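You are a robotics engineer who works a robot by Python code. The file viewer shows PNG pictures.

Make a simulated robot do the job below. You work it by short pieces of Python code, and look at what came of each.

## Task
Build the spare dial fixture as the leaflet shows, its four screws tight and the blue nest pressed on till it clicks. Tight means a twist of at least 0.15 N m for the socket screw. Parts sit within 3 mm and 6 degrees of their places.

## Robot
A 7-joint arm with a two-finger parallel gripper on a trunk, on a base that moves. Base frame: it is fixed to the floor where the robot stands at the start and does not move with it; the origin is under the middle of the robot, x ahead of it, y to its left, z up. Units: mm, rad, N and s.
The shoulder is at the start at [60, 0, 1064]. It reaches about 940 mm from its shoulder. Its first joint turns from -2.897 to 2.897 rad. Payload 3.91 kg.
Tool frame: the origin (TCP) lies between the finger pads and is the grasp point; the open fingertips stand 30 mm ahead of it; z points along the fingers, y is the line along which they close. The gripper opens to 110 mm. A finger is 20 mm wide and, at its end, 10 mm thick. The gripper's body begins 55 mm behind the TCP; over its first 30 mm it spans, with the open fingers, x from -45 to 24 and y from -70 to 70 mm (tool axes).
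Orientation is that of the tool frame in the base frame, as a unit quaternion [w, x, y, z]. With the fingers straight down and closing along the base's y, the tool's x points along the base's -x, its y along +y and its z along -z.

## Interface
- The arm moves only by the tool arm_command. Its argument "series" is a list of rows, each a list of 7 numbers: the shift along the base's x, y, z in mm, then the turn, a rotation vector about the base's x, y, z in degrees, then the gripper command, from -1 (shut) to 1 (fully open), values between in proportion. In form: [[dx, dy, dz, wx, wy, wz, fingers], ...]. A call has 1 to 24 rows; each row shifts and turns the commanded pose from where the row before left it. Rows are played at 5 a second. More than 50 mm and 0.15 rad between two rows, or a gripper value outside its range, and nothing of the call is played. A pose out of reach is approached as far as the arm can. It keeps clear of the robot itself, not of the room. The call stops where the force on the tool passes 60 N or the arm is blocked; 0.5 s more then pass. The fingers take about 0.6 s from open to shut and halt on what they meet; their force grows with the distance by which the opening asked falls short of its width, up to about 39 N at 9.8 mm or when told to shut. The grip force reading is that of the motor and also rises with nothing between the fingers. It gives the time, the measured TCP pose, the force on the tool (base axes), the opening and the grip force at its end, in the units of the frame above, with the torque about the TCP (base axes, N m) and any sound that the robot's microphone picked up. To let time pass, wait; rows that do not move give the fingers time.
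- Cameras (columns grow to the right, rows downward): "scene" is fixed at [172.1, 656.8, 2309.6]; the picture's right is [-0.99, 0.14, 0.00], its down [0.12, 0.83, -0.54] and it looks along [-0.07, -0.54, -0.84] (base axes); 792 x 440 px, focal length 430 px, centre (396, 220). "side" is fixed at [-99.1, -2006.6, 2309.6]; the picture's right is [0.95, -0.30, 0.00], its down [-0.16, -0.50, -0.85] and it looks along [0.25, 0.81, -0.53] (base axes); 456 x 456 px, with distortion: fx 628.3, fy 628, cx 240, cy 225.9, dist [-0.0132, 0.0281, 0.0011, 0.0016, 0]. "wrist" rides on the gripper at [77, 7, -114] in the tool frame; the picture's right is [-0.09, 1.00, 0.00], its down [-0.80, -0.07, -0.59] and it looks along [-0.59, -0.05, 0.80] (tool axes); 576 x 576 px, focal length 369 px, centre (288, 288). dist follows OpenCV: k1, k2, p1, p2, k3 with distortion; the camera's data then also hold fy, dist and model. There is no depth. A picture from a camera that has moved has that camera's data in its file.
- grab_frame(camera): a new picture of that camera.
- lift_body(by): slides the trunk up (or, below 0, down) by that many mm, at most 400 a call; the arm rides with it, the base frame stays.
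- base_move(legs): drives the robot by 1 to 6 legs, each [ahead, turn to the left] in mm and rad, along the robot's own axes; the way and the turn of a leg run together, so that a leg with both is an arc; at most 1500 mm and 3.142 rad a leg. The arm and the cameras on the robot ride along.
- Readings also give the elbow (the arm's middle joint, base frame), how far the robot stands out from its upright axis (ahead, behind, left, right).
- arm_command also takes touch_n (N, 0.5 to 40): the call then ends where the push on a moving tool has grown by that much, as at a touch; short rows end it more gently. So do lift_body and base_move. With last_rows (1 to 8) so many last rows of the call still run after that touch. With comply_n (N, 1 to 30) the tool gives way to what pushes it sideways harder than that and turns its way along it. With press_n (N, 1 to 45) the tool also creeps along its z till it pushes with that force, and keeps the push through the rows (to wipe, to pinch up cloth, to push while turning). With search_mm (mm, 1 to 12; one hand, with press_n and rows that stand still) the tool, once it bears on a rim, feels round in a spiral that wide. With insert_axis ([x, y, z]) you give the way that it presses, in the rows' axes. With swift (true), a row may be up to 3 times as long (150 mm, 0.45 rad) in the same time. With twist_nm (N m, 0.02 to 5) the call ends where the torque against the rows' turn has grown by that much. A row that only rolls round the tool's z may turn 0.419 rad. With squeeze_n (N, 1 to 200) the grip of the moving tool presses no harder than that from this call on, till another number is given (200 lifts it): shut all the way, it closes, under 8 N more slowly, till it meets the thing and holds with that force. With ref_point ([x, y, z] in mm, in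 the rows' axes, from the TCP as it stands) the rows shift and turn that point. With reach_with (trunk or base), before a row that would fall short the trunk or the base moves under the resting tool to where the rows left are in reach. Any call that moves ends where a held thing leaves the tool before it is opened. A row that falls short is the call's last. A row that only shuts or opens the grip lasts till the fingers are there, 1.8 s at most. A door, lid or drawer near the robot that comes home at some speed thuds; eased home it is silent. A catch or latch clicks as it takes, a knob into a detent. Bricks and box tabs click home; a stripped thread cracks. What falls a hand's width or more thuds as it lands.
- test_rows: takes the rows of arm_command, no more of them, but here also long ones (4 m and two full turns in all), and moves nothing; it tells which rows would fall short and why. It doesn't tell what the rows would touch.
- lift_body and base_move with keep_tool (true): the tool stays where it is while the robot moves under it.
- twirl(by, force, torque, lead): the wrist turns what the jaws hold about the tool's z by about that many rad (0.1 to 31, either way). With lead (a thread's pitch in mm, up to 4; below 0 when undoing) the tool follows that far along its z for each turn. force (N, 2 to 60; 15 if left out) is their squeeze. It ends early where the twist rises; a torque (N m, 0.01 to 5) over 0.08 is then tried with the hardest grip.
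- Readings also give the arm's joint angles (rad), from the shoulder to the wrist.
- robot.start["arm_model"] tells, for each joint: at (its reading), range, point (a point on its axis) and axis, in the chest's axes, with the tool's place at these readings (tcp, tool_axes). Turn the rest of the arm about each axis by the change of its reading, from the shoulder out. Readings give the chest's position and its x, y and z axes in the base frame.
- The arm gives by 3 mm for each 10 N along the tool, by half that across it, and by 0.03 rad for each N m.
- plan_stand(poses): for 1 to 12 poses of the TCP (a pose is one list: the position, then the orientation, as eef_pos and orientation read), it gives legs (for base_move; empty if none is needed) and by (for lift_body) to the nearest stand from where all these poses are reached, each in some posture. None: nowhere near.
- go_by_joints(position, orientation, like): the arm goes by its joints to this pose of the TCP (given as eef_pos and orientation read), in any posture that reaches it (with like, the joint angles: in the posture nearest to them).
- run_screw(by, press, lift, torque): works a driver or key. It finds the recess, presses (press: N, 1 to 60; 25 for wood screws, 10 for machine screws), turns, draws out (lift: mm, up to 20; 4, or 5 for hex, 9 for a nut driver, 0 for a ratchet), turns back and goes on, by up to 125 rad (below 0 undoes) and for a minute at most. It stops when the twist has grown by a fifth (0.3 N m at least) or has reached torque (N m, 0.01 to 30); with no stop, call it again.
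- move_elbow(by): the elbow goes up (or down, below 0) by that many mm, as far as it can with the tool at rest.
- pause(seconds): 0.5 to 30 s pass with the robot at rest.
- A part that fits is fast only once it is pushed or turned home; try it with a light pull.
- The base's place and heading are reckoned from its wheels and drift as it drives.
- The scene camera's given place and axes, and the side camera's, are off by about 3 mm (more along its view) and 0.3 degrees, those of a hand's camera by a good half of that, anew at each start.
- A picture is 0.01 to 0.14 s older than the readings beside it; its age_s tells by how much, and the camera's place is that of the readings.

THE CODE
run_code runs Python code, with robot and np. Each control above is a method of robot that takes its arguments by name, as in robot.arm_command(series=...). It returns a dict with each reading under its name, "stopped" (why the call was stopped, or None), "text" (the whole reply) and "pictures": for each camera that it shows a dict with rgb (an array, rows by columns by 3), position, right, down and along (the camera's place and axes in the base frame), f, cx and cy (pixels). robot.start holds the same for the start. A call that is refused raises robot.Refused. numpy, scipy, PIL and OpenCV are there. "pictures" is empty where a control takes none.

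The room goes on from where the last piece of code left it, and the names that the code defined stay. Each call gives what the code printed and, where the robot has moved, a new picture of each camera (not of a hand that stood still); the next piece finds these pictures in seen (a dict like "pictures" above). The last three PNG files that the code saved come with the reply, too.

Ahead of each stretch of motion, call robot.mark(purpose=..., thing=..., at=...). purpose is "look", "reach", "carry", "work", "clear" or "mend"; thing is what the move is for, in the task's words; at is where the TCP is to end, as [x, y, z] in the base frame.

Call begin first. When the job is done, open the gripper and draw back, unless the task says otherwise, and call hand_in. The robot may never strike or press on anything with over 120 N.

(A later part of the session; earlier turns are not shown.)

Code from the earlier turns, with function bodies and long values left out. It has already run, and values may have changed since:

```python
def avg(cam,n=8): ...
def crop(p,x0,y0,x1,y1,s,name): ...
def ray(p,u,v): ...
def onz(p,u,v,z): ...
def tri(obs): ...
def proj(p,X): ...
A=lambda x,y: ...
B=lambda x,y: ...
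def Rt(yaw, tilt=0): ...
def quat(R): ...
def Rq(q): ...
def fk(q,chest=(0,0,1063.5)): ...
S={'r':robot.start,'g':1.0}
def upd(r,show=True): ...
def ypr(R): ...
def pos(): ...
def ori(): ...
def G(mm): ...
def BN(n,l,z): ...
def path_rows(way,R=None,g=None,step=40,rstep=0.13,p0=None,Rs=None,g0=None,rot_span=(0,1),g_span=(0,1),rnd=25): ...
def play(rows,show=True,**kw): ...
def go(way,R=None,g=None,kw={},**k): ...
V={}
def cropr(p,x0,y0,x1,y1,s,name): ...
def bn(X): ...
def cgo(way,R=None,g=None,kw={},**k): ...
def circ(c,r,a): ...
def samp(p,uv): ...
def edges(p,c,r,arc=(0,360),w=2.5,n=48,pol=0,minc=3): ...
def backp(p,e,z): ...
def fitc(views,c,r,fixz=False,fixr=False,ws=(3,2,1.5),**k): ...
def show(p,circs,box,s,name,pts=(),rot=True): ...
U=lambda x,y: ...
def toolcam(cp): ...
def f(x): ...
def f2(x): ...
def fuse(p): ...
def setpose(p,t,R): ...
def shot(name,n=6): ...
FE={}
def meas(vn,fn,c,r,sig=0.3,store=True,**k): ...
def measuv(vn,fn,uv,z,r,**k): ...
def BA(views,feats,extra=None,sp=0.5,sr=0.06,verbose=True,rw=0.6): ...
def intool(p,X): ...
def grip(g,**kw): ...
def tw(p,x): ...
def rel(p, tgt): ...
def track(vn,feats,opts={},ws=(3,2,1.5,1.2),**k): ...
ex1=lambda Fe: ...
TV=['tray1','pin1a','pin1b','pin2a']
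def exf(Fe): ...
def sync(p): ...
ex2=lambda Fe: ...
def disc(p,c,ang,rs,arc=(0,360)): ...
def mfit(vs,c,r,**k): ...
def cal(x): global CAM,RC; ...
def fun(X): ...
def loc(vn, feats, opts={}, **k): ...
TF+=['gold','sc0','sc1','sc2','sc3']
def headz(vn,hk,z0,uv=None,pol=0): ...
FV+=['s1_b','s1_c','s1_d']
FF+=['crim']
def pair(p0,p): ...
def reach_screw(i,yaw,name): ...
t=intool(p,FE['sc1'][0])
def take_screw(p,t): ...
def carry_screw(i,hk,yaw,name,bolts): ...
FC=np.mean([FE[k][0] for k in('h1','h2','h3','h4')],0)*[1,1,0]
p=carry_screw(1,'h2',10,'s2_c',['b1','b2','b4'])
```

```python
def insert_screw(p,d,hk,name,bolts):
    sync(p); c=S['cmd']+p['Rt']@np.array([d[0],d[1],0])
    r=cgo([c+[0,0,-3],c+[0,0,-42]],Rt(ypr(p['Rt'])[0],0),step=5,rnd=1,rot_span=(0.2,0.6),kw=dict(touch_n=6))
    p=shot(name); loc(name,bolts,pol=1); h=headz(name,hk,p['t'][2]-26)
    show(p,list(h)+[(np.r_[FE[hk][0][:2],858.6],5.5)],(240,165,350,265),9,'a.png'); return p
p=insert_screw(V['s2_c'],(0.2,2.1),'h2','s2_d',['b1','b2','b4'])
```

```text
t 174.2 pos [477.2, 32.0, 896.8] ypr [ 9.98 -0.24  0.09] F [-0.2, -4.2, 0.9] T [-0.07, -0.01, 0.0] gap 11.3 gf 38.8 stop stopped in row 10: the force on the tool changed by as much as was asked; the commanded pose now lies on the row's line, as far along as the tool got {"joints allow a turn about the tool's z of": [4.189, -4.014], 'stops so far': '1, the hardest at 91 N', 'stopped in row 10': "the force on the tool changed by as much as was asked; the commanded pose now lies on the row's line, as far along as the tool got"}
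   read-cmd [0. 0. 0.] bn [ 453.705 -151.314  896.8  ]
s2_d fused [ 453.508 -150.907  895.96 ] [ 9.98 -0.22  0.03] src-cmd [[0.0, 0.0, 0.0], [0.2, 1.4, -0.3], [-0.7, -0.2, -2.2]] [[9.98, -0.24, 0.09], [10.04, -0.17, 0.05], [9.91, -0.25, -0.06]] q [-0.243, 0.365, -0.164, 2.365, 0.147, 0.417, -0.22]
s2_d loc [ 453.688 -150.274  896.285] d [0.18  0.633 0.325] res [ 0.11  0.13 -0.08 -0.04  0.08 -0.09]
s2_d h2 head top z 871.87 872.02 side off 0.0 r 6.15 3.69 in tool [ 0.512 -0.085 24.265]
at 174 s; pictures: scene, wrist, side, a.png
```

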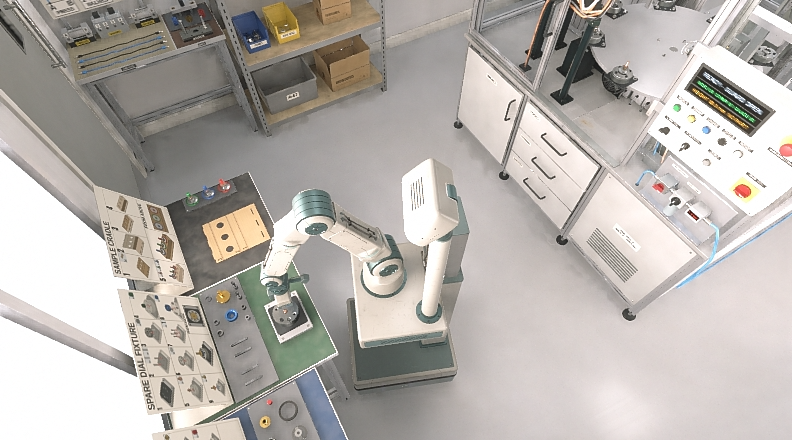

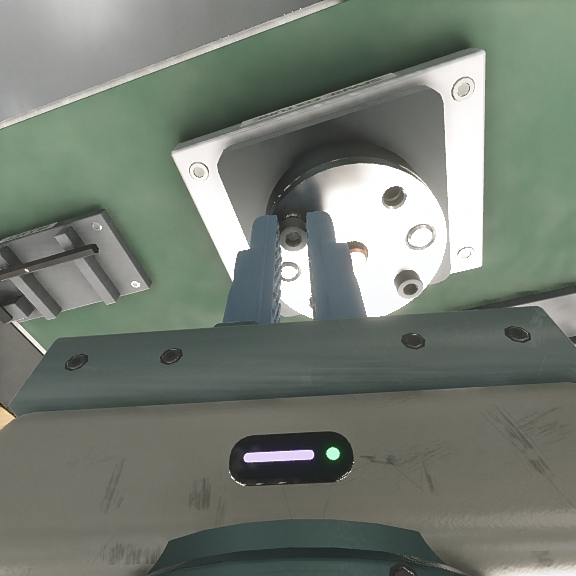

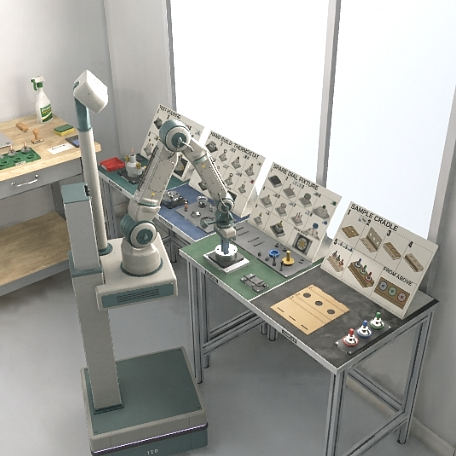

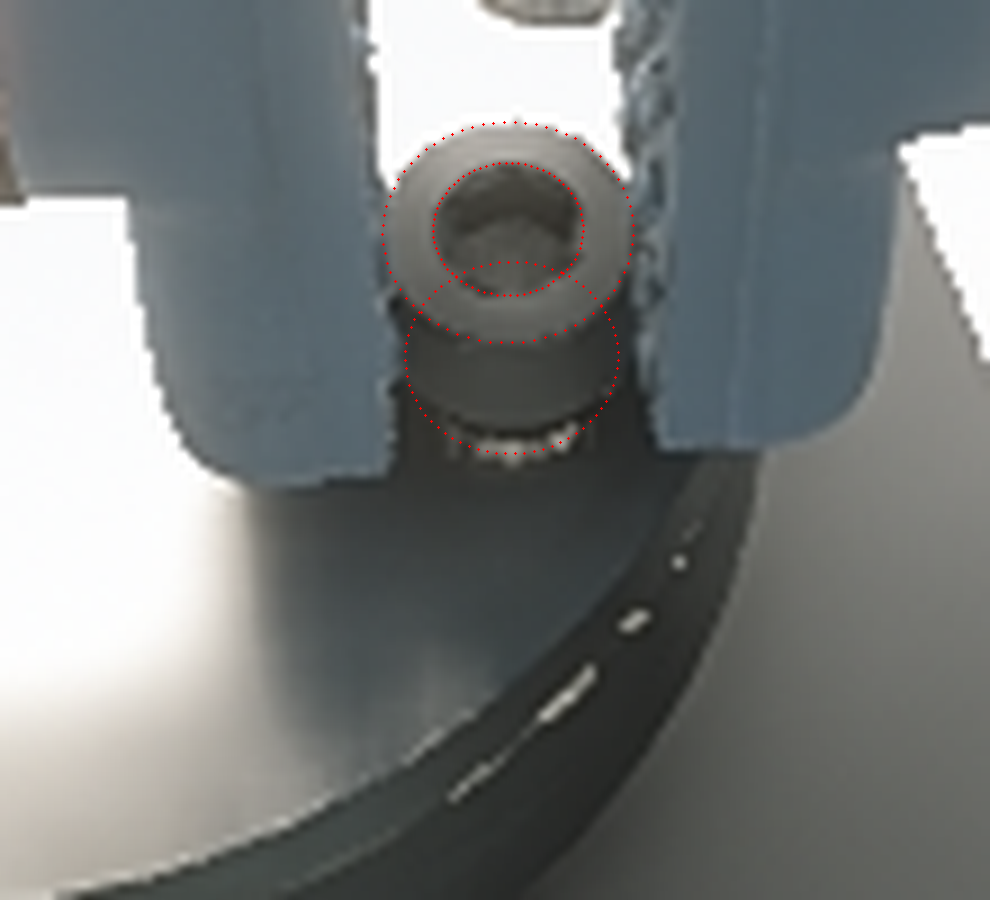

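```python
def run_down(i,hk,name,by=27):
    robot.mark(purpose='work',thing='socket screw %d'%(i+1),at=list(np.r_[FE[hk][0][:2],891.5]))
    f=np.array(S['r']['force'])*[1,1,0]
    if np.linalg.norm(f)>2: cgo(S['cmd']+f*0.3+[0,0,0.5])
    r=upd(robot.twirl(by=by,force=15,torque=0.07,lead=1.25)); print(r['text'])
    S['g']=G(r['finger_gap']); S['cmd']=pos(); S['cR']=ori()
    p=shot(name)
    show(p,[FE[k] for k in('b1','b2','b3','b4','crim')]+[(np.r_[FE[hk][0][:2],866.6],6.2)],(0,0,576,330),2.8,'a.png'); return p
p=run_down(1,'h2','s2_e')
```

```text
t 174.6 pos [477.2, 32.0, 896.8] ypr [ 9.98 -0.24  0.09] F [-0.8, -3.1, -2.1] T [-0.07, 0.0, 0.0] gap 11.3 gf 39.0 stop None {"joints allow a turn about the tool's z of": [4.189, -4.014], 'stops so far': '1, the hardest at 91 N'}
   read-cmd [ 0.06  1.26 -0.5 ] bn [ 453.705 -151.314  896.8  ]
t 228.6 pos [477.3, 32.7, 890.9] ypr [-98.92  -0.32   0.03] F [-0.9, 0.0, 0.1] T [0.02, 0.03, -0.03] gap 20.0 gf 0.1 stop None {'mean force': [-0.18, -0.45, 0.38], 'stops so far': '1, the hardest at 91 N', 'fingers rolled': 27.0, 'strokes': 10}
t: 228.6
eef_pos: [477.3, 32.7, 890.9]
orientation: [0.002, 0.76, 0.65, -0.002]
force: [-0.9, 0.0, 0.1]
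mean force: [-0.18, -0.45, 0.38]
torque: [0.02, 0.03, -0.03]
finger_gap: 20.0
gripper_force: 0.1
joint angles: [-0.552, 0.424, -0.511, 2.365, 0.473, 0.445, 1.372]
elbow: [301.4, 80.7, 1397.7]
trunk travel left (down, up): [-509.0, 101.0]
robot x, y, heading: [74.7, 2.9, 0.006]
stands out: [463.0, 250.0, 258.0, 258.0]
chest position: [72.5, 0.4, 1064.3]
chest axes: [[1.0, 0.0007, -0.0001], [-0.0007, 1.0, -0.0002], [0.0001, 0.0002, 1.0]]
stops so far: 1, the hardest at 91 N
fingers rolled: 27.0
strokes: 10
s2_e fused [ 453.68  -150.231  891.105] [-98.92  -0.31   0.05] src-cmd [[0.0, 0.0, 0.0], [-0.1, 0.7, 0.1], [-1.0, 0.7, 0.5]] [[-98.92, -0.32, 0.03], [-98.85, -0.29, 0.07], [-98.99, -0.31, 0.06]] q [-0.552, 0.424, -0.511, 2.365, 0.473, 0.445, 1.372]
at 229 s; pictures: scene, wrist, side, a.png
```

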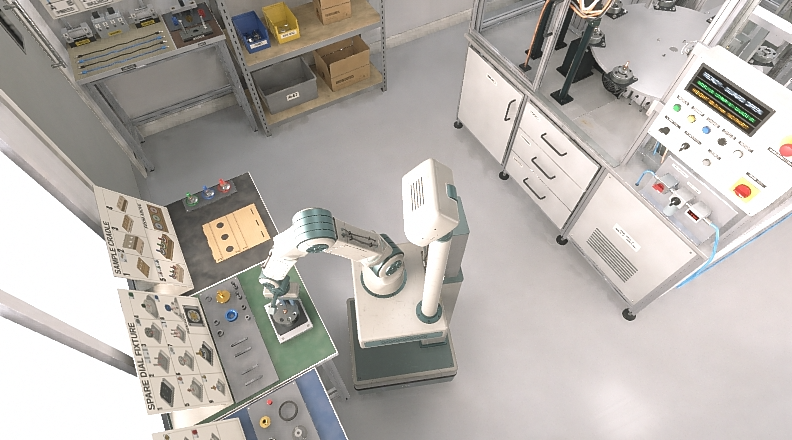

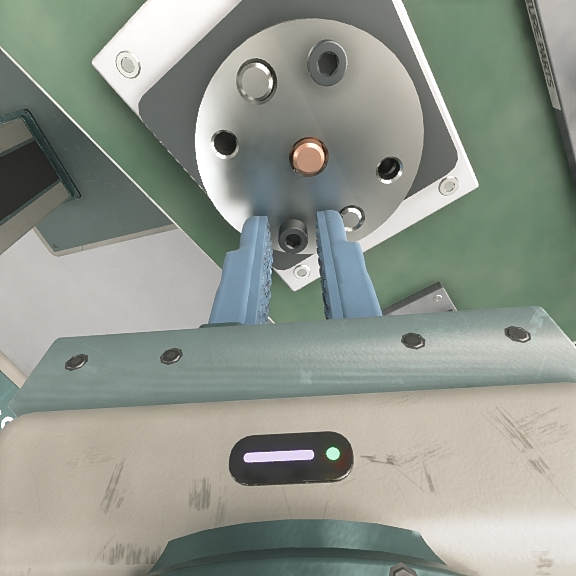

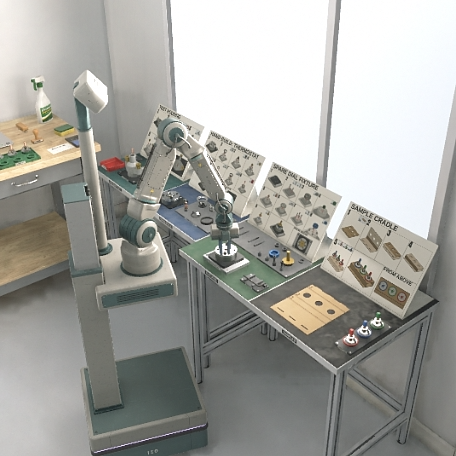

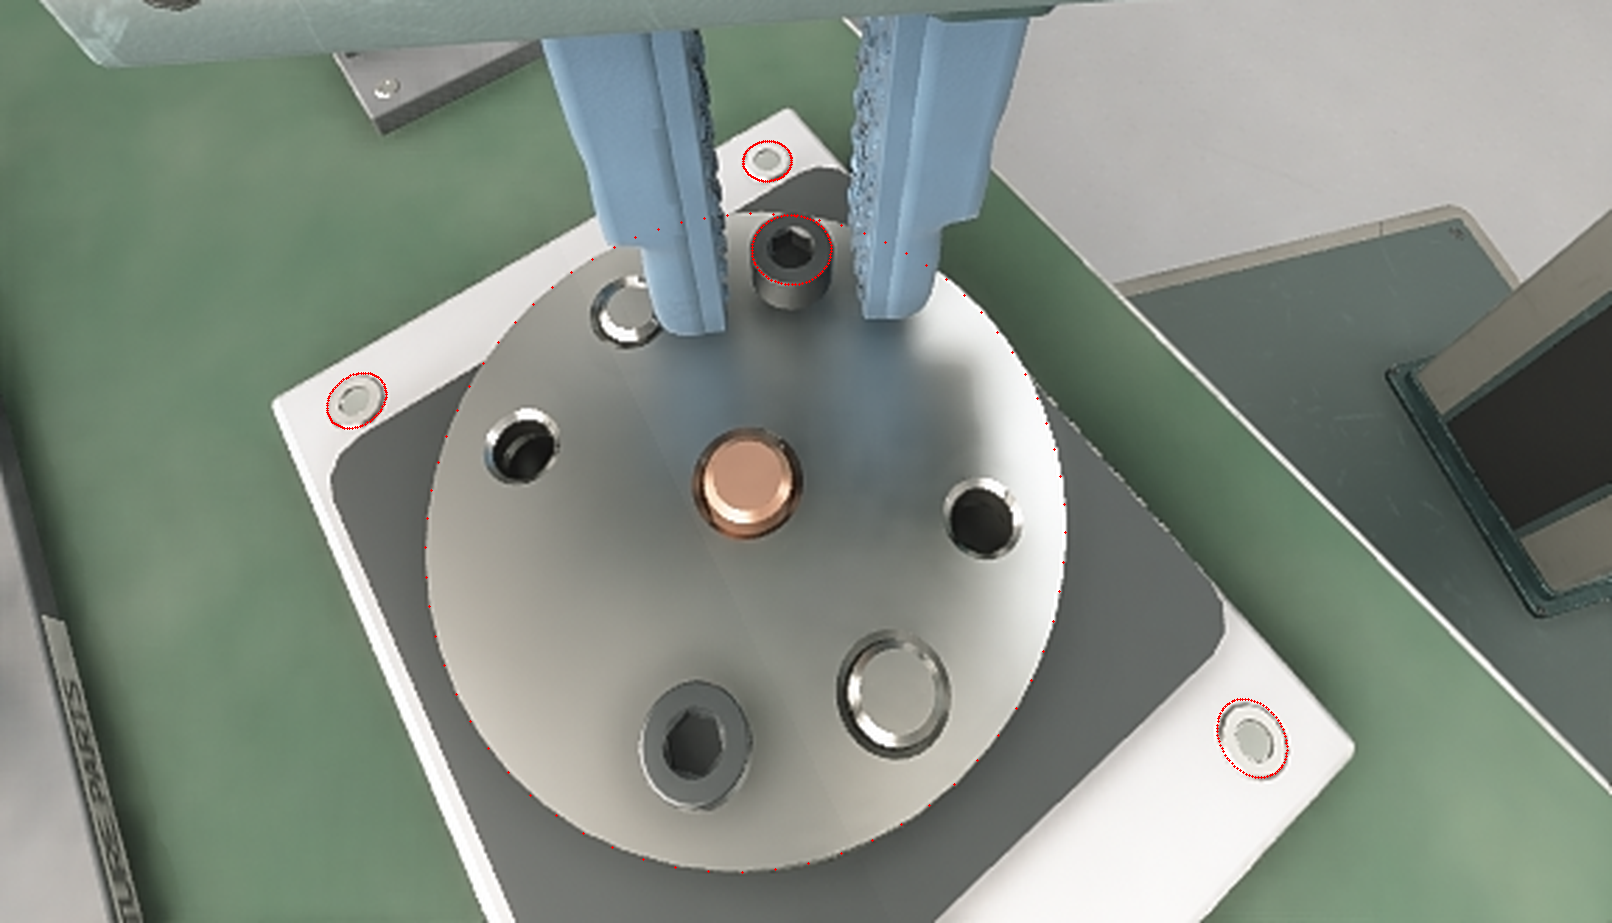

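```python
def roll(deg,step,g=None,**kw):
    g=S['g'] if g is None else g
    n=int(np.ceil(abs(deg)/step))+1; w=np.ones(n); w[0]=w[-1]=0.5
    r=play([[0,0,0,0,0,float(deg*x/w.sum()),g] for x in w],**kw); S['cmd']=pos(); S['cR']=ori(); return r
loc('s2_e',['b1','b2','b3'],pol=1); headz('s2_e','h2',866.6)
roll(150,22)
grip(G(9.5)); grip(-1)
p0=shot('s2_f')
r=roll(-200,8.8,twist_nm=0.19); print(r['text'])
p=shot('s2_g'); pair(p0,p)
```

```text
drop b2 45 4.5295083402772125
s2_e loc [ 453.427 -150.552  890.847] d [-0.252 -0.321 -0.258] res [ 0.04  0.07 -0.06 -0.05]
s2_e h2 head top z 867.69 866.92 side off 0.09 r 6.38 3.28 in tool [ 0.303 -0.226 23.929]
t 230.6 pos [477.8, 32.6, 889.8] ypr [51.59 -0.36 -0.05] F [0.3, -0.2, -0.2] T [0.02, 0.01, 0.02] gap 20.0 gf 0.1 stop None {"joints allow a turn about the tool's z of": [4.887, -3.316], 'stops so far': '1, the hardest at 91 N'}
t 231.1 pos [477.5, 32.7, 889.7] ypr [51.18 -0.57 -0.14] F [2.4, -0.4, 0.5] T [-0.01, -0.03, -0.01] gap 12.7 gf 11.0 stop None {'mean force': [1.15, -0.41, -0.05], "joints allow a turn about the tool's z of": [4.887, -3.316], 'stops so far': '1, the hardest at 91 N'}
t 231.9 pos [477.5, 32.7, 889.7] ypr [51.18 -0.57 -0.14] F [0.3, -0.6, 0.5] T [0.02, 0.01, -0.01] gap 11.9 gf 35.4 stop None {'mean force': [0.91, -0.42, 0.46], "joints allow a turn about the tool's z of": [4.887, -3.316], 'stops so far': '1, the hardest at 91 N'}
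s2_f fused [ 453.736 -150.078  890.391] [51.22 -0.51 -0.12] src-cmd [[-0.2, 0.2, -0.1], [-1.5, 0.7, 0.9], [-0.5, 1.8, 1.0]] [[51.18, -0.57, -0.14], [51.25, -0.46, -0.1], [51.24, -0.51, -0.13]] q [0.072, 0.38, 0.182, 2.372, -0.164, 0.393, -0.646]
t 237.7 pos [477.0, 32.3, 889.3] ypr [-148.68   -0.36    0.02] F [0.0, 1.1, -0.2] T [-0.01, -0.06, 0.04] gap 12.0 gf 35.1 stop None {"joints allow a turn about the tool's z of": [1.396, -6.283], 'stops so far': '1, the hardest at 91 N'}
t: 237.7
eef_pos: [477.0, 32.3, 889.3]
orientation: [0.001, 0.963, 0.27, -0.003]
force: [0.0, 1.1, -0.2]
torque: [-0.01, -0.06, 0.04]
finger_gap: 12.0
gripper_force: 35.1
joint angles: [-0.724, 0.48, -0.714, 2.365, 0.672, 0.501, 2.054]
elbow: [301.9, 112.9, 1389.5]
joints allow a turn about the tool's z of: [1.396, -6.283]
trunk travel left (down, up): [-509.0, 101.0]
robot x, y, heading: [74.7, 2.9, 0.006]
stands out: [501.0, 250.0, 258.0, 258.0]
chest position: [72.8, 0.5, 1064.2]
chest axes: [[1.0, 0.0006, -0.0004], [-0.0006, 1.0, -0.0003], [0.0004, 0.0003, 1.0]]
stops so far: 1, the hardest at 91 N
s2_g fused [ 452.716 -149.824  889.629] [-148.69   -0.32    0.08] src-cmd [[0.0, 0.0, 0.0], [0.1, 1.0, 0.8], [-2.8, 2.4, 0.2]] [[-148.68, -0.36, 0.02], [-148.71, -0.25, 0.1], [-148.67, -0.34, 0.12]] q [-0.724, 0.48, -0.714, 2.365, 0.672, 0.501, 2.054]
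at 238 s; pictures: scene, wrist, side, a.png
```

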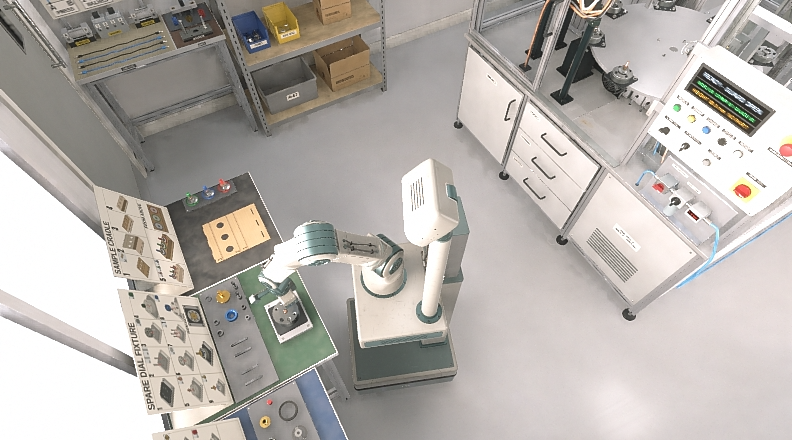

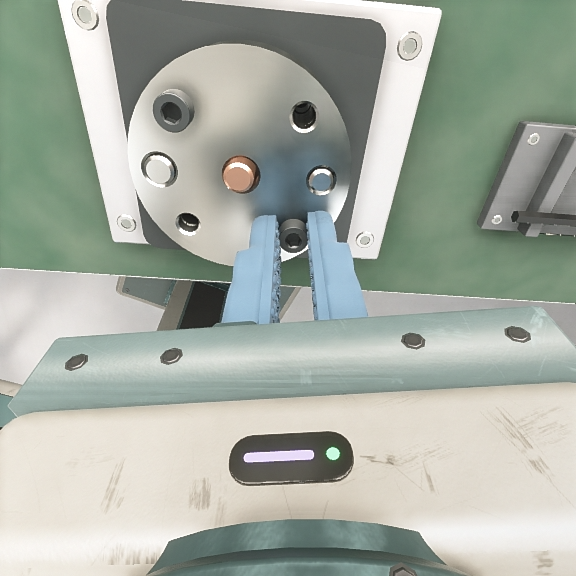

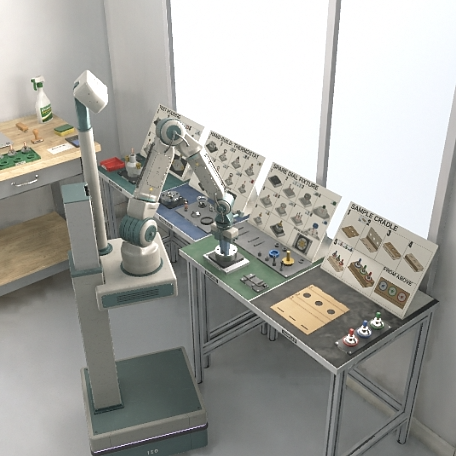

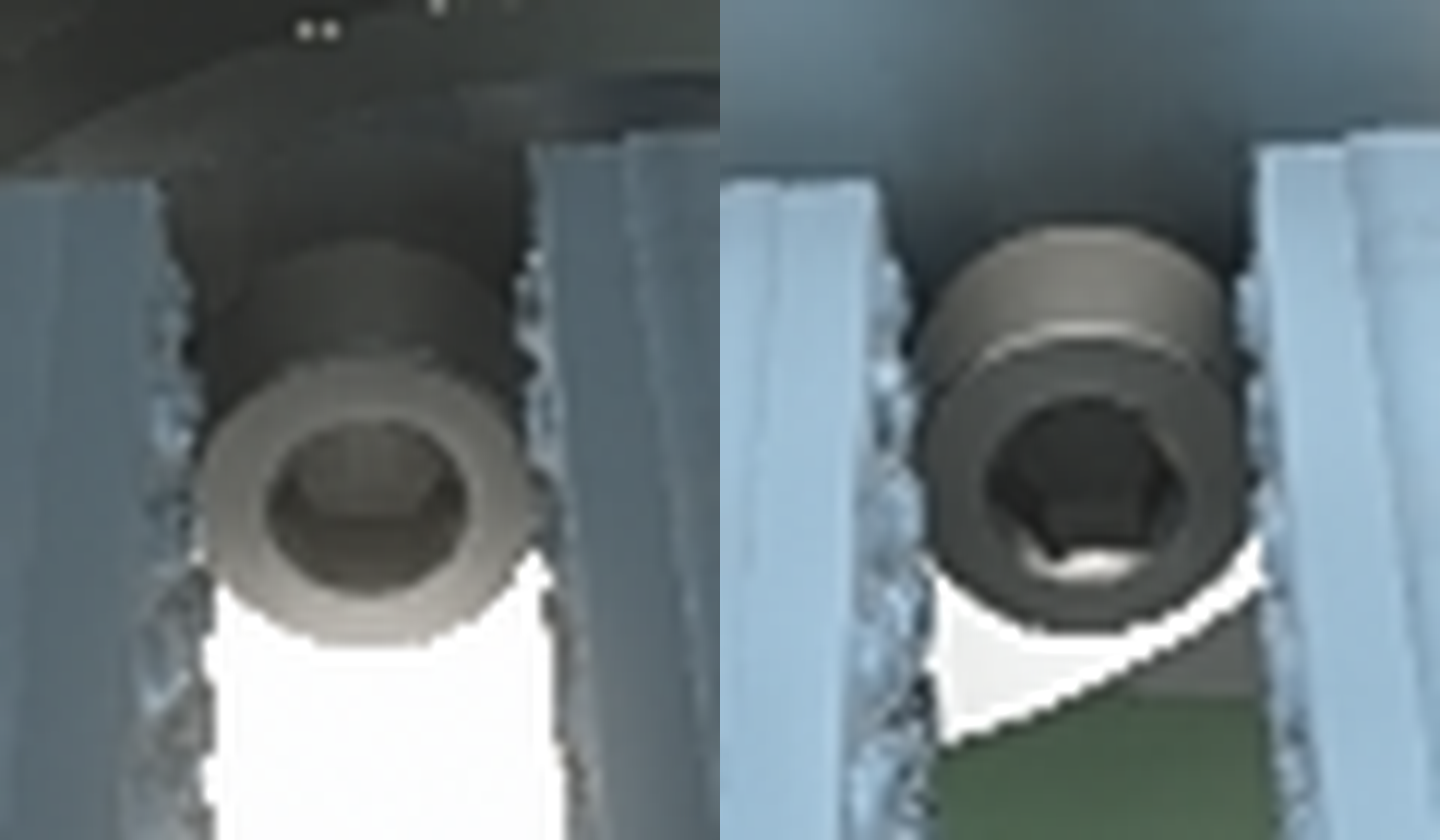

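```python
loc('s2_f',['b1','b2','b3'],pol=1); headz('s2_f','h2',866.6); headz('s2_f','h4',866.6)
loc('s2_g',['b1','b2','b3','b4'],pol=1); h=headz('s2_g','h2',866.6); h2=headz('s2_g','h4',866.6)
for k,vs_ in (('h2',['s2_e','s2_f']),('h4',['s1_e','s1_l','s2_d','s2_e','s2_g'])):
    mfit([V[v] for v in vs_],np.r_[FE[k][0][:2],866.3],6.25)
show(V['s2_g'],list(h)+list(h2)+[(np.r_[FE[k][0][:2],858.6],6.5) for k in('h2','h4')],(120,70,380,280),5.5,'a.png')
```

```text
drop b3 37 4.60289845354564
s2_f loc [ 452.61  -150.397  890.114] d [-1.126 -0.318 -0.278] res [-0.01 -0.02  0.03 -0.14]
s2_f h2 head top z 866.48 866.63 side off 0.04 r 6.17 3.67 in tool [-0.442 -0.1   23.492]
s2_f h4 head top z 824.22 824.22 side off 6.67 r 42.61 3.2 in tool [-63.412  24.376  66.397]
drop b1 46 4.302987015169301
s2_g loc [ 452.81  -150.671  889.739] d [ 0.094 -0.847  0.11 ] res [-0.22 -0.12  0.32  0.02 -0.02  0.06]
s2_g h2 head top z 866.73 865.85 side off 0.15 r 6.21 3.27 in tool [ 0.634 -0.239 23.887]
s2_g h4 head top z 866.26 864.78 side off 0.14 r 6.27 3.28 in tool [ 55.101 -39.093  24.605]
[ 452.987 -150.511  867.172] 6.22 0.14 [48, 48]
[ 500.909 -103.493  866.27 ] 6.28 0.14 [48, 47, 48, 48, 48]
at 238 s; pictures: a.png
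```

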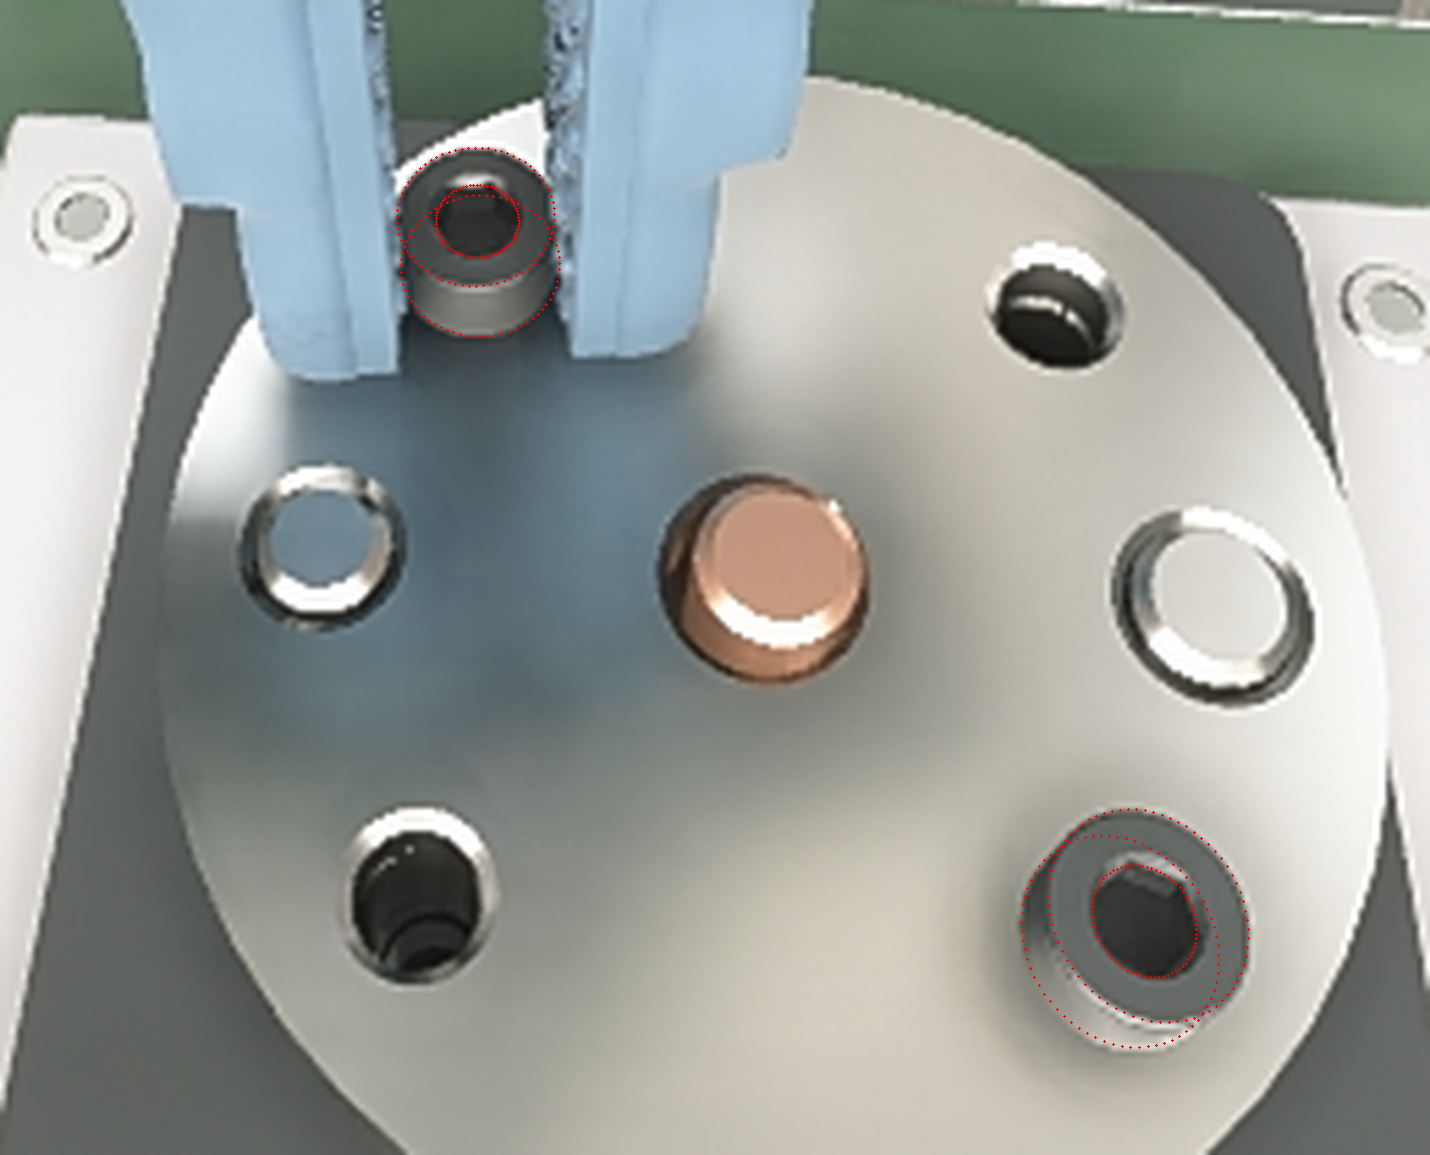

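```python
play([[0,0,0,0,0,0,G(17)],[0,0,1.3,0,0,0,G(17)]])
grip(G(7.5)); grip(-1)
p0=shot('s2_h')
r=roll(-66,4,twist_nm=0.17); print(r['text'])
p=shot('s2_i'); pair(p0,p)
```

```text
t 239.0 pos [474.9, 31.6, 892.4] ypr [-148.68   -0.36    0.02] F [-0.1, 0.5, -0.2] T [0.0, 0.01, -0.01] gap 17.0 gf 0.0 stop None {"joints allow a turn about the tool's z of": [1.396, -6.283], 'stops so far': '1, the hardest at 91 N'}
t 240.1 pos [474.9, 31.7, 892.4] ypr [-148.68   -0.36    0.02] F [0.7, -0.5, 0.3] T [0.04, 0.04, -0.04] gap 12.1 gf 19.6 stop None {'mean force': [-0.12, -0.07, 0.29], "joints allow a turn about the tool's z of": [1.396, -6.283], 'stops so far': '1, the hardest at 91 N'}
t 240.5 pos [474.9, 31.7, 892.4] ypr [-148.68   -0.36    0.02] F [-1.9, -0.6, 0.0] T [0.09, -0.01, -0.05] gap 11.6 gf 39.8 stop None {'mean force': [-0.2, -0.28, 0.36], "joints allow a turn about the tool's z of": [1.396, -6.283], 'stops so far': '1, the hardest at 91 N'}
s2_h fused [ 451.31  -150.202  892.322] [-148.7    -0.34    0.08] src-cmd [[-2.2, 0.2, 3.1], [-1.4, 1.1, 3.5], [-3.4, 1.0, 2.5]] [[-148.68, -0.36, 0.02], [-148.71, -0.3, 0.12], [-148.72, -0.36, 0.11]] q [-0.733, 0.473, -0.724, 2.367, 0.661, 0.506, 2.063]
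t 243.2 pos [475.4, 32.5, 891.2] ypr [-177.48   -0.22   -0.23] F [-0.3, -0.1, 0.8] T [-0.02, 0.07, -0.09] gap 10.3 gf 39.2 stop stopped in row 10: the torque grew by the amount asked; the commanded pose is now the measured one {"joints allow a turn about the tool's z of": [0.873, -6.283], 'stops so far': '1, the hardest at 91 N', 'stopped in row 10': 'the torque grew by the amount asked; the commanded pose is now the measured one'}
t: 243.2
eef_pos: [475.4, 32.5, 891.2]
orientation: [-0.002, 1.0, 0.022, -0.002]
force: [-0.3, -0.1, 0.8]
torque: [-0.02, 0.07, -0.09]
finger_gap: 10.3
gripper_force: 39.2
joint angles: [-0.822, 0.518, -0.84, 2.365, 0.78, 0.559, 2.452]
elbow: [293.4, 132.6, 1381.3]
joints allow a turn about the tool's z of: [0.873, -6.283]
trunk travel left (down, up): [-509.0, 101.0]
robot x, y, heading: [74.7, 2.9, 0.006]
stands out: [507.0, 250.0, 258.0, 258.0]
chest position: [72.4, 0.5, 1064.2]
chest axes: [[1.0, 0.0006, 0.0], [-0.0006, 1.0, -0.0002], [0.0, 0.0002, 1.0]]
stops so far: 1, the hardest at 91 N
stopped in row 10: the torque grew by the amount asked; the commanded pose is now the measured one
s2_i fused [ 452.308 -149.862  892.413] [-177.57   -0.29   -0.23] src-cmd [[0.0, 0.0, 0.0], [0.4, 0.1, 1.8], [-0.2, 0.8, 1.8]] [[-177.48, -0.22, -0.23], [-177.6, -0.29, -0.26], [-177.62, -0.36, -0.2]] q [-0.822, 0.518, -0.84, 2.365, 0.78, 0.559, 2.452]
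at 243 s; pictures: scene, wrist, side, a.png
```

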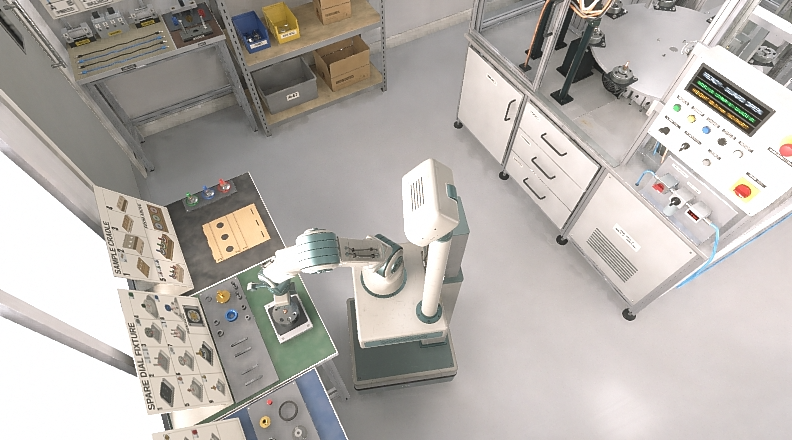

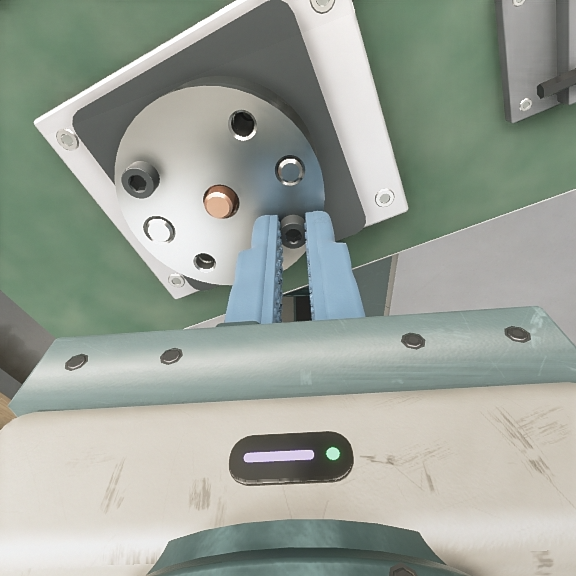

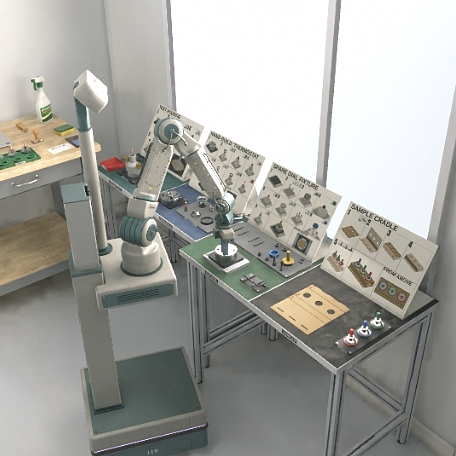

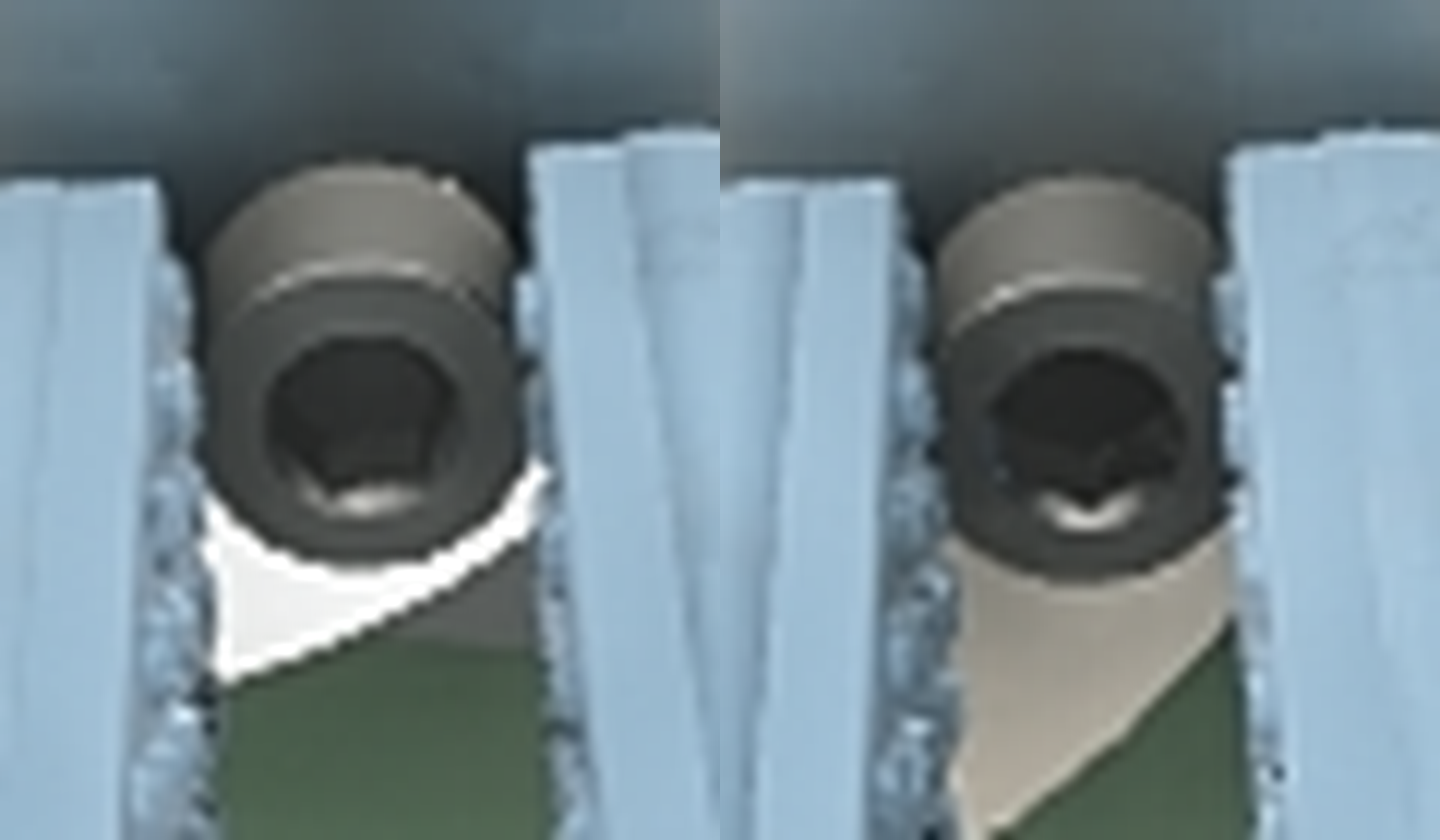

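```python
robot.mark(purpose='clear',thing='socket screw 2',at=list(pos()+[0,0,25]))
grip(G(24))
p=shot('s2_j'); loc('s2_j',['b2','b4'],pol=1); sync(p)
def reach_screw(i,yaw,name,feats=('blue','bluehole')):
    tg=FE['sc%d'%i][0]*[1,1,0]+[0,0,878]
    robot.mark(purpose='reach',thing='socket screw %d'%(i+1),at=list(tg))
    c=S['cmd']; cgo([np.r_[c[:2],915],np.r_[tg[:2],914],tg],Rt(yaw,0),G(24),rnd=16,rot_span=(0.06,0.88),rstep=0.148,step=30)
    p=shot(name); loc(name,feats)
    h=mfit([p],np.r_[FE['sc%d'%i][0][:2],852.8],6.3,fixz=True,ws=(3,2,1.5)); print('head in tool',intool(p,h[0]))
    show(p,[h]+[FE[k] for k in('blue','bluehole','gold','b3','b4','bolt')]+[FE['sc%d'%j] for j in range(i+1,4)],(0,0,576,330),2.8,'a.png')
    return p,h
p,h=reach_screw(2,-75,'s3_a')
```

```text
t 243.8 pos [475.5, 32.5, 891.2] ypr [-177.48   -0.22   -0.23] F [0.7, 0.1, -0.3] T [0.0, -0.03, 0.0] gap 24.6 gf 0.0 stop None {'mean force': [-0.09, -0.02, -0.18], "joints allow a turn about the tool's z of": [0.873, -6.283], 'stops so far': '1, the hardest at 91 N'}
s2_j fused [ 452.385 -149.937  892.413] [-177.57   -0.29   -0.23] src-cmd [[0.1, -0.0, 0.0], [0.5, 0.0, 1.9], [-0.1, 0.7, 1.7]] [[-177.48, -0.22, -0.23], [-177.6, -0.29, -0.26], [-177.62, -0.36, -0.2]] q [-0.822, 0.518, -0.84, 2.365, 0.78, 0.559, 2.452]
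s2_j loc [ 452.17  -150.331  892.284] d [-0.215 -0.394 -0.129] res [ 0.05 -0.13  0.03  0.11]
t 247.6 pos [668.4, -33.5, 877.3] ypr [-74.72  -0.23  -0.11] F [-0.3, -0.9, 0.5] T [0.04, -0.05, 0.05] gap 24.6 gf 0.1 stop None {"joints allow a turn about the tool's z of": [2.618, -5.061], 'stops so far': '1, the hardest at 91 N'}
   read-cmd [ 1.237  1.206 -0.7  ] bn [ 605.796 -284.415  877.3  ]
s3_a fused [ 605.265 -284.96   877.101] [-74.68  -0.15  -0.09] src-cmd [[1.6, 0.6, -0.7], [0.9, 0.0, -0.5], [0.8, -0.3, -1.5]] [[-74.72, -0.23, -0.11], [-74.71, -0.11, -0.16], [-74.62, -0.12, -0.0]] q [-0.208, 0.761, -0.379, 1.707, 0.38, 0.749, 0.946]
s3_a loc [ 605.028 -285.034  877.068] d [-0.237 -0.074 -0.034] res [-0.02  0.02 -0.02 -0.  ]
[ 604.491 -284.905  852.8  ] 6.4 0.09 [48]
head in tool [ 0.129 -0.507 24.268]
at 248 s; pictures: scene, wrist, side, a.png
```

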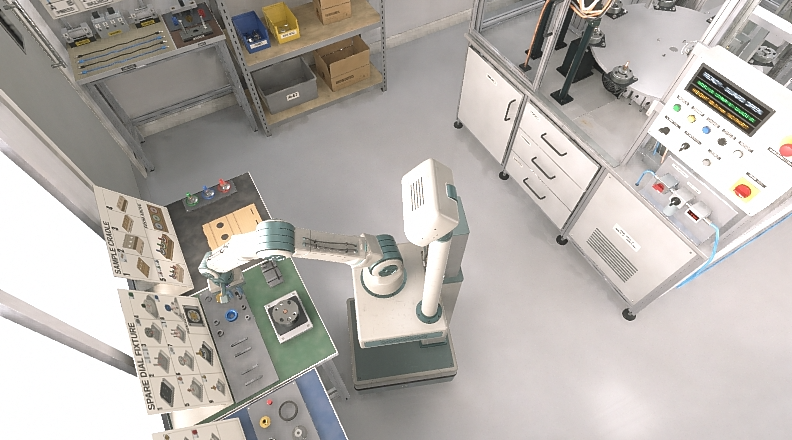

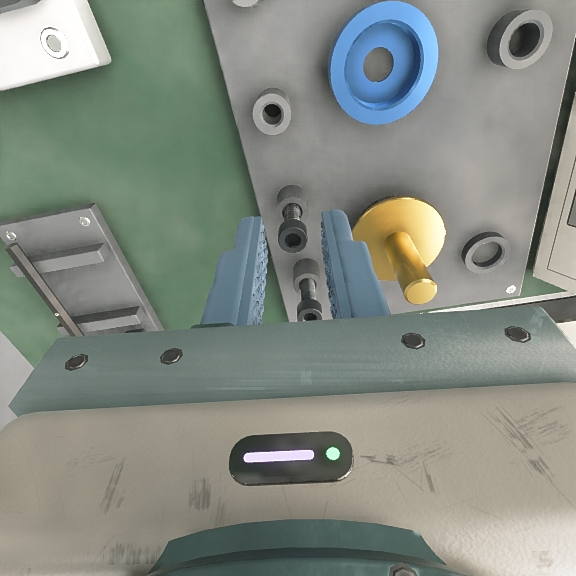

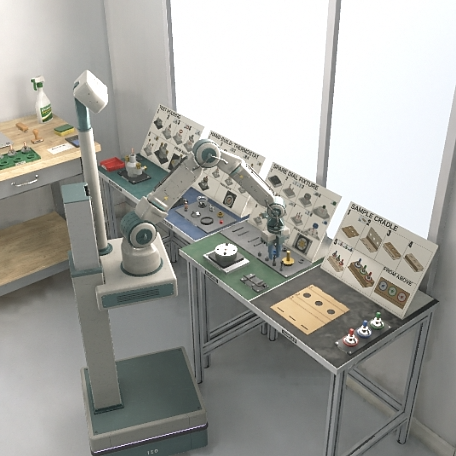

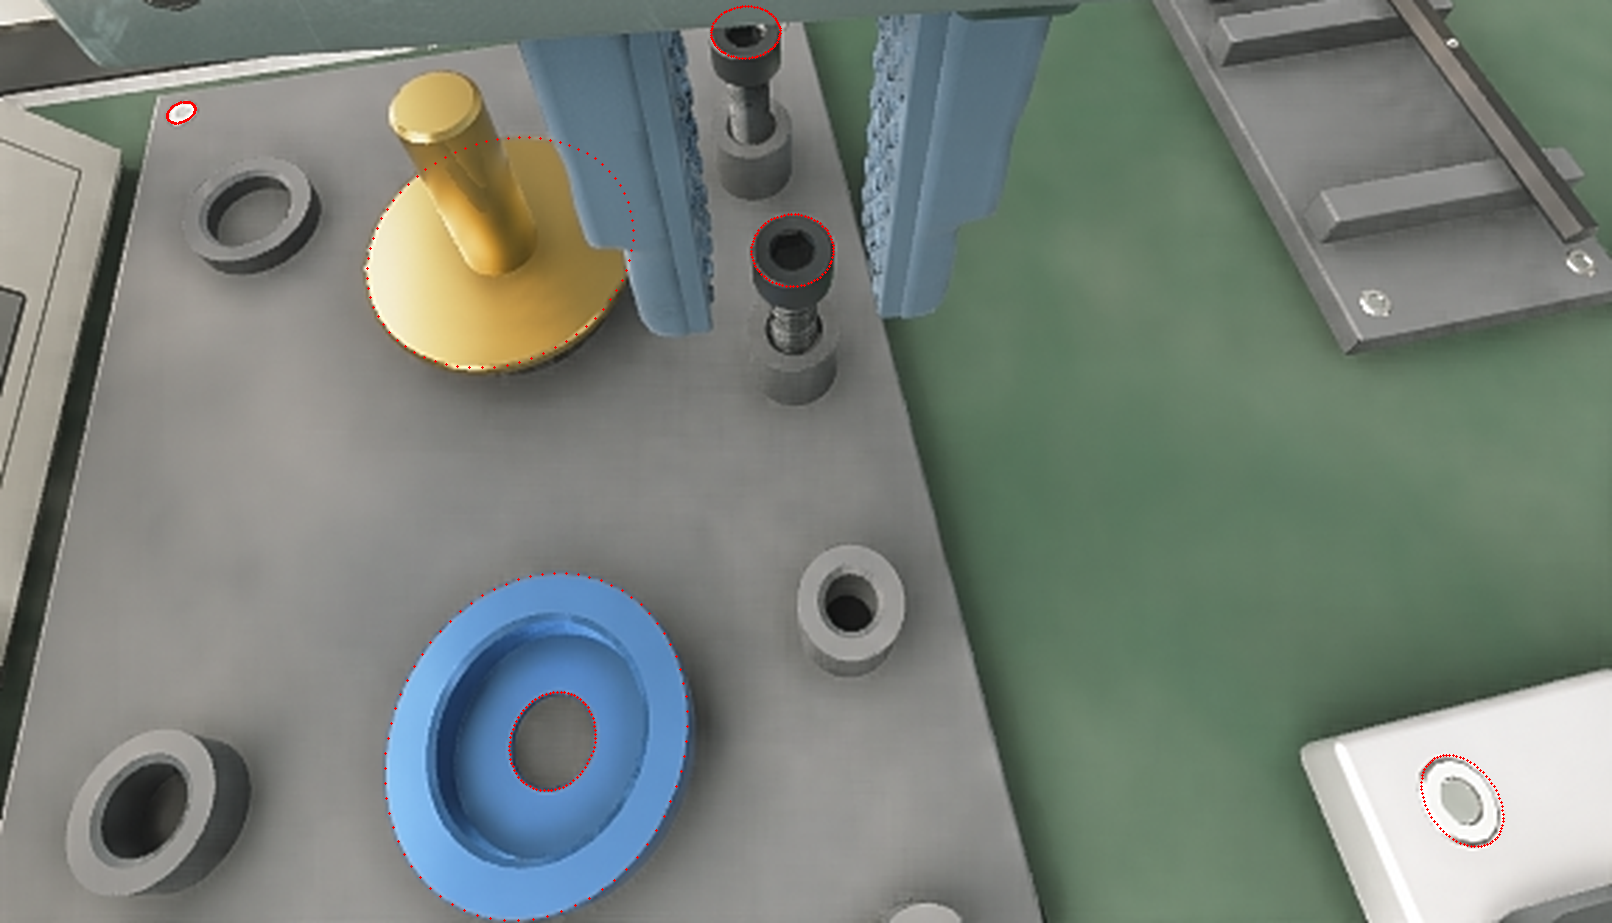

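```python
sync(V['s3_a']); grip(-1)
p=carry_screw(2,'h3',5,'s3_b',['b1','b2','b4'])
cropr(p,0,130,200,300,7,'b.png')
```

```text
t 248.2 pos [668.5, -33.4, 877.6] ypr [-74.72  -0.23  -0.11] F [0.6, 0.6, 1.2] T [0.0, -0.01, -0.03] gap 12.0 gf 38.9 stop None {'mean force': [0.19, 0.31, -0.1], "joints allow a turn about the tool's z of": [2.618, -5.061], 'stops so far': '1, the hardest at 91 N'}
t 251.3 pos [521.1, 48.6, 933.8] ypr [ 5.04  0.12 -0.11] F [0.0, -0.7, 0.0] T [0.03, 0.0, 0.02] gap 12.0 gf 39.2 stop None {"joints allow a turn about the tool's z of": [4.014, -4.014], 'stops so far': '1, the hardest at 91 N'}
   read-cmd [ 0.453 -1.582 -0.2  ] bn [ 500.621 -152.598  933.8  ]
s3_b fused [ 499.737 -152.155  934.167] [ 5.02  0.1  -0.09] src-cmd [[-0.2, -1.6, -0.2], [-0.8, -0.7, 0.8], [-2.2, -1.3, -0.1]] [[5.04, 0.12, -0.11], [4.99, 0.09, -0.07], [5.04, 0.1, -0.08]] q [-0.204, 0.347, -0.089, 2.203, 0.052, 0.595, -0.01]
drop b1 0 5.404461732784496
s3_b loc [ 500.133 -151.393  934.313] d [0.396 0.762 0.146] res [ 0.05 -0.02  0.1   0.05]
[ 477.639 -127.159  858.6  ] 45 0.06 [158]
[ 499.894 -151.417  910.713] 6.23 0.08 [48]
head [ 0.18  -0.069 23.6  ] hole [ -0.313   0.601 106.428] [-0.26   0.569 75.428] cover off [  0.556  -0.156 858.6  ]
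at 251 s; pictures: scene, wrist, side, a.png, b.png
```

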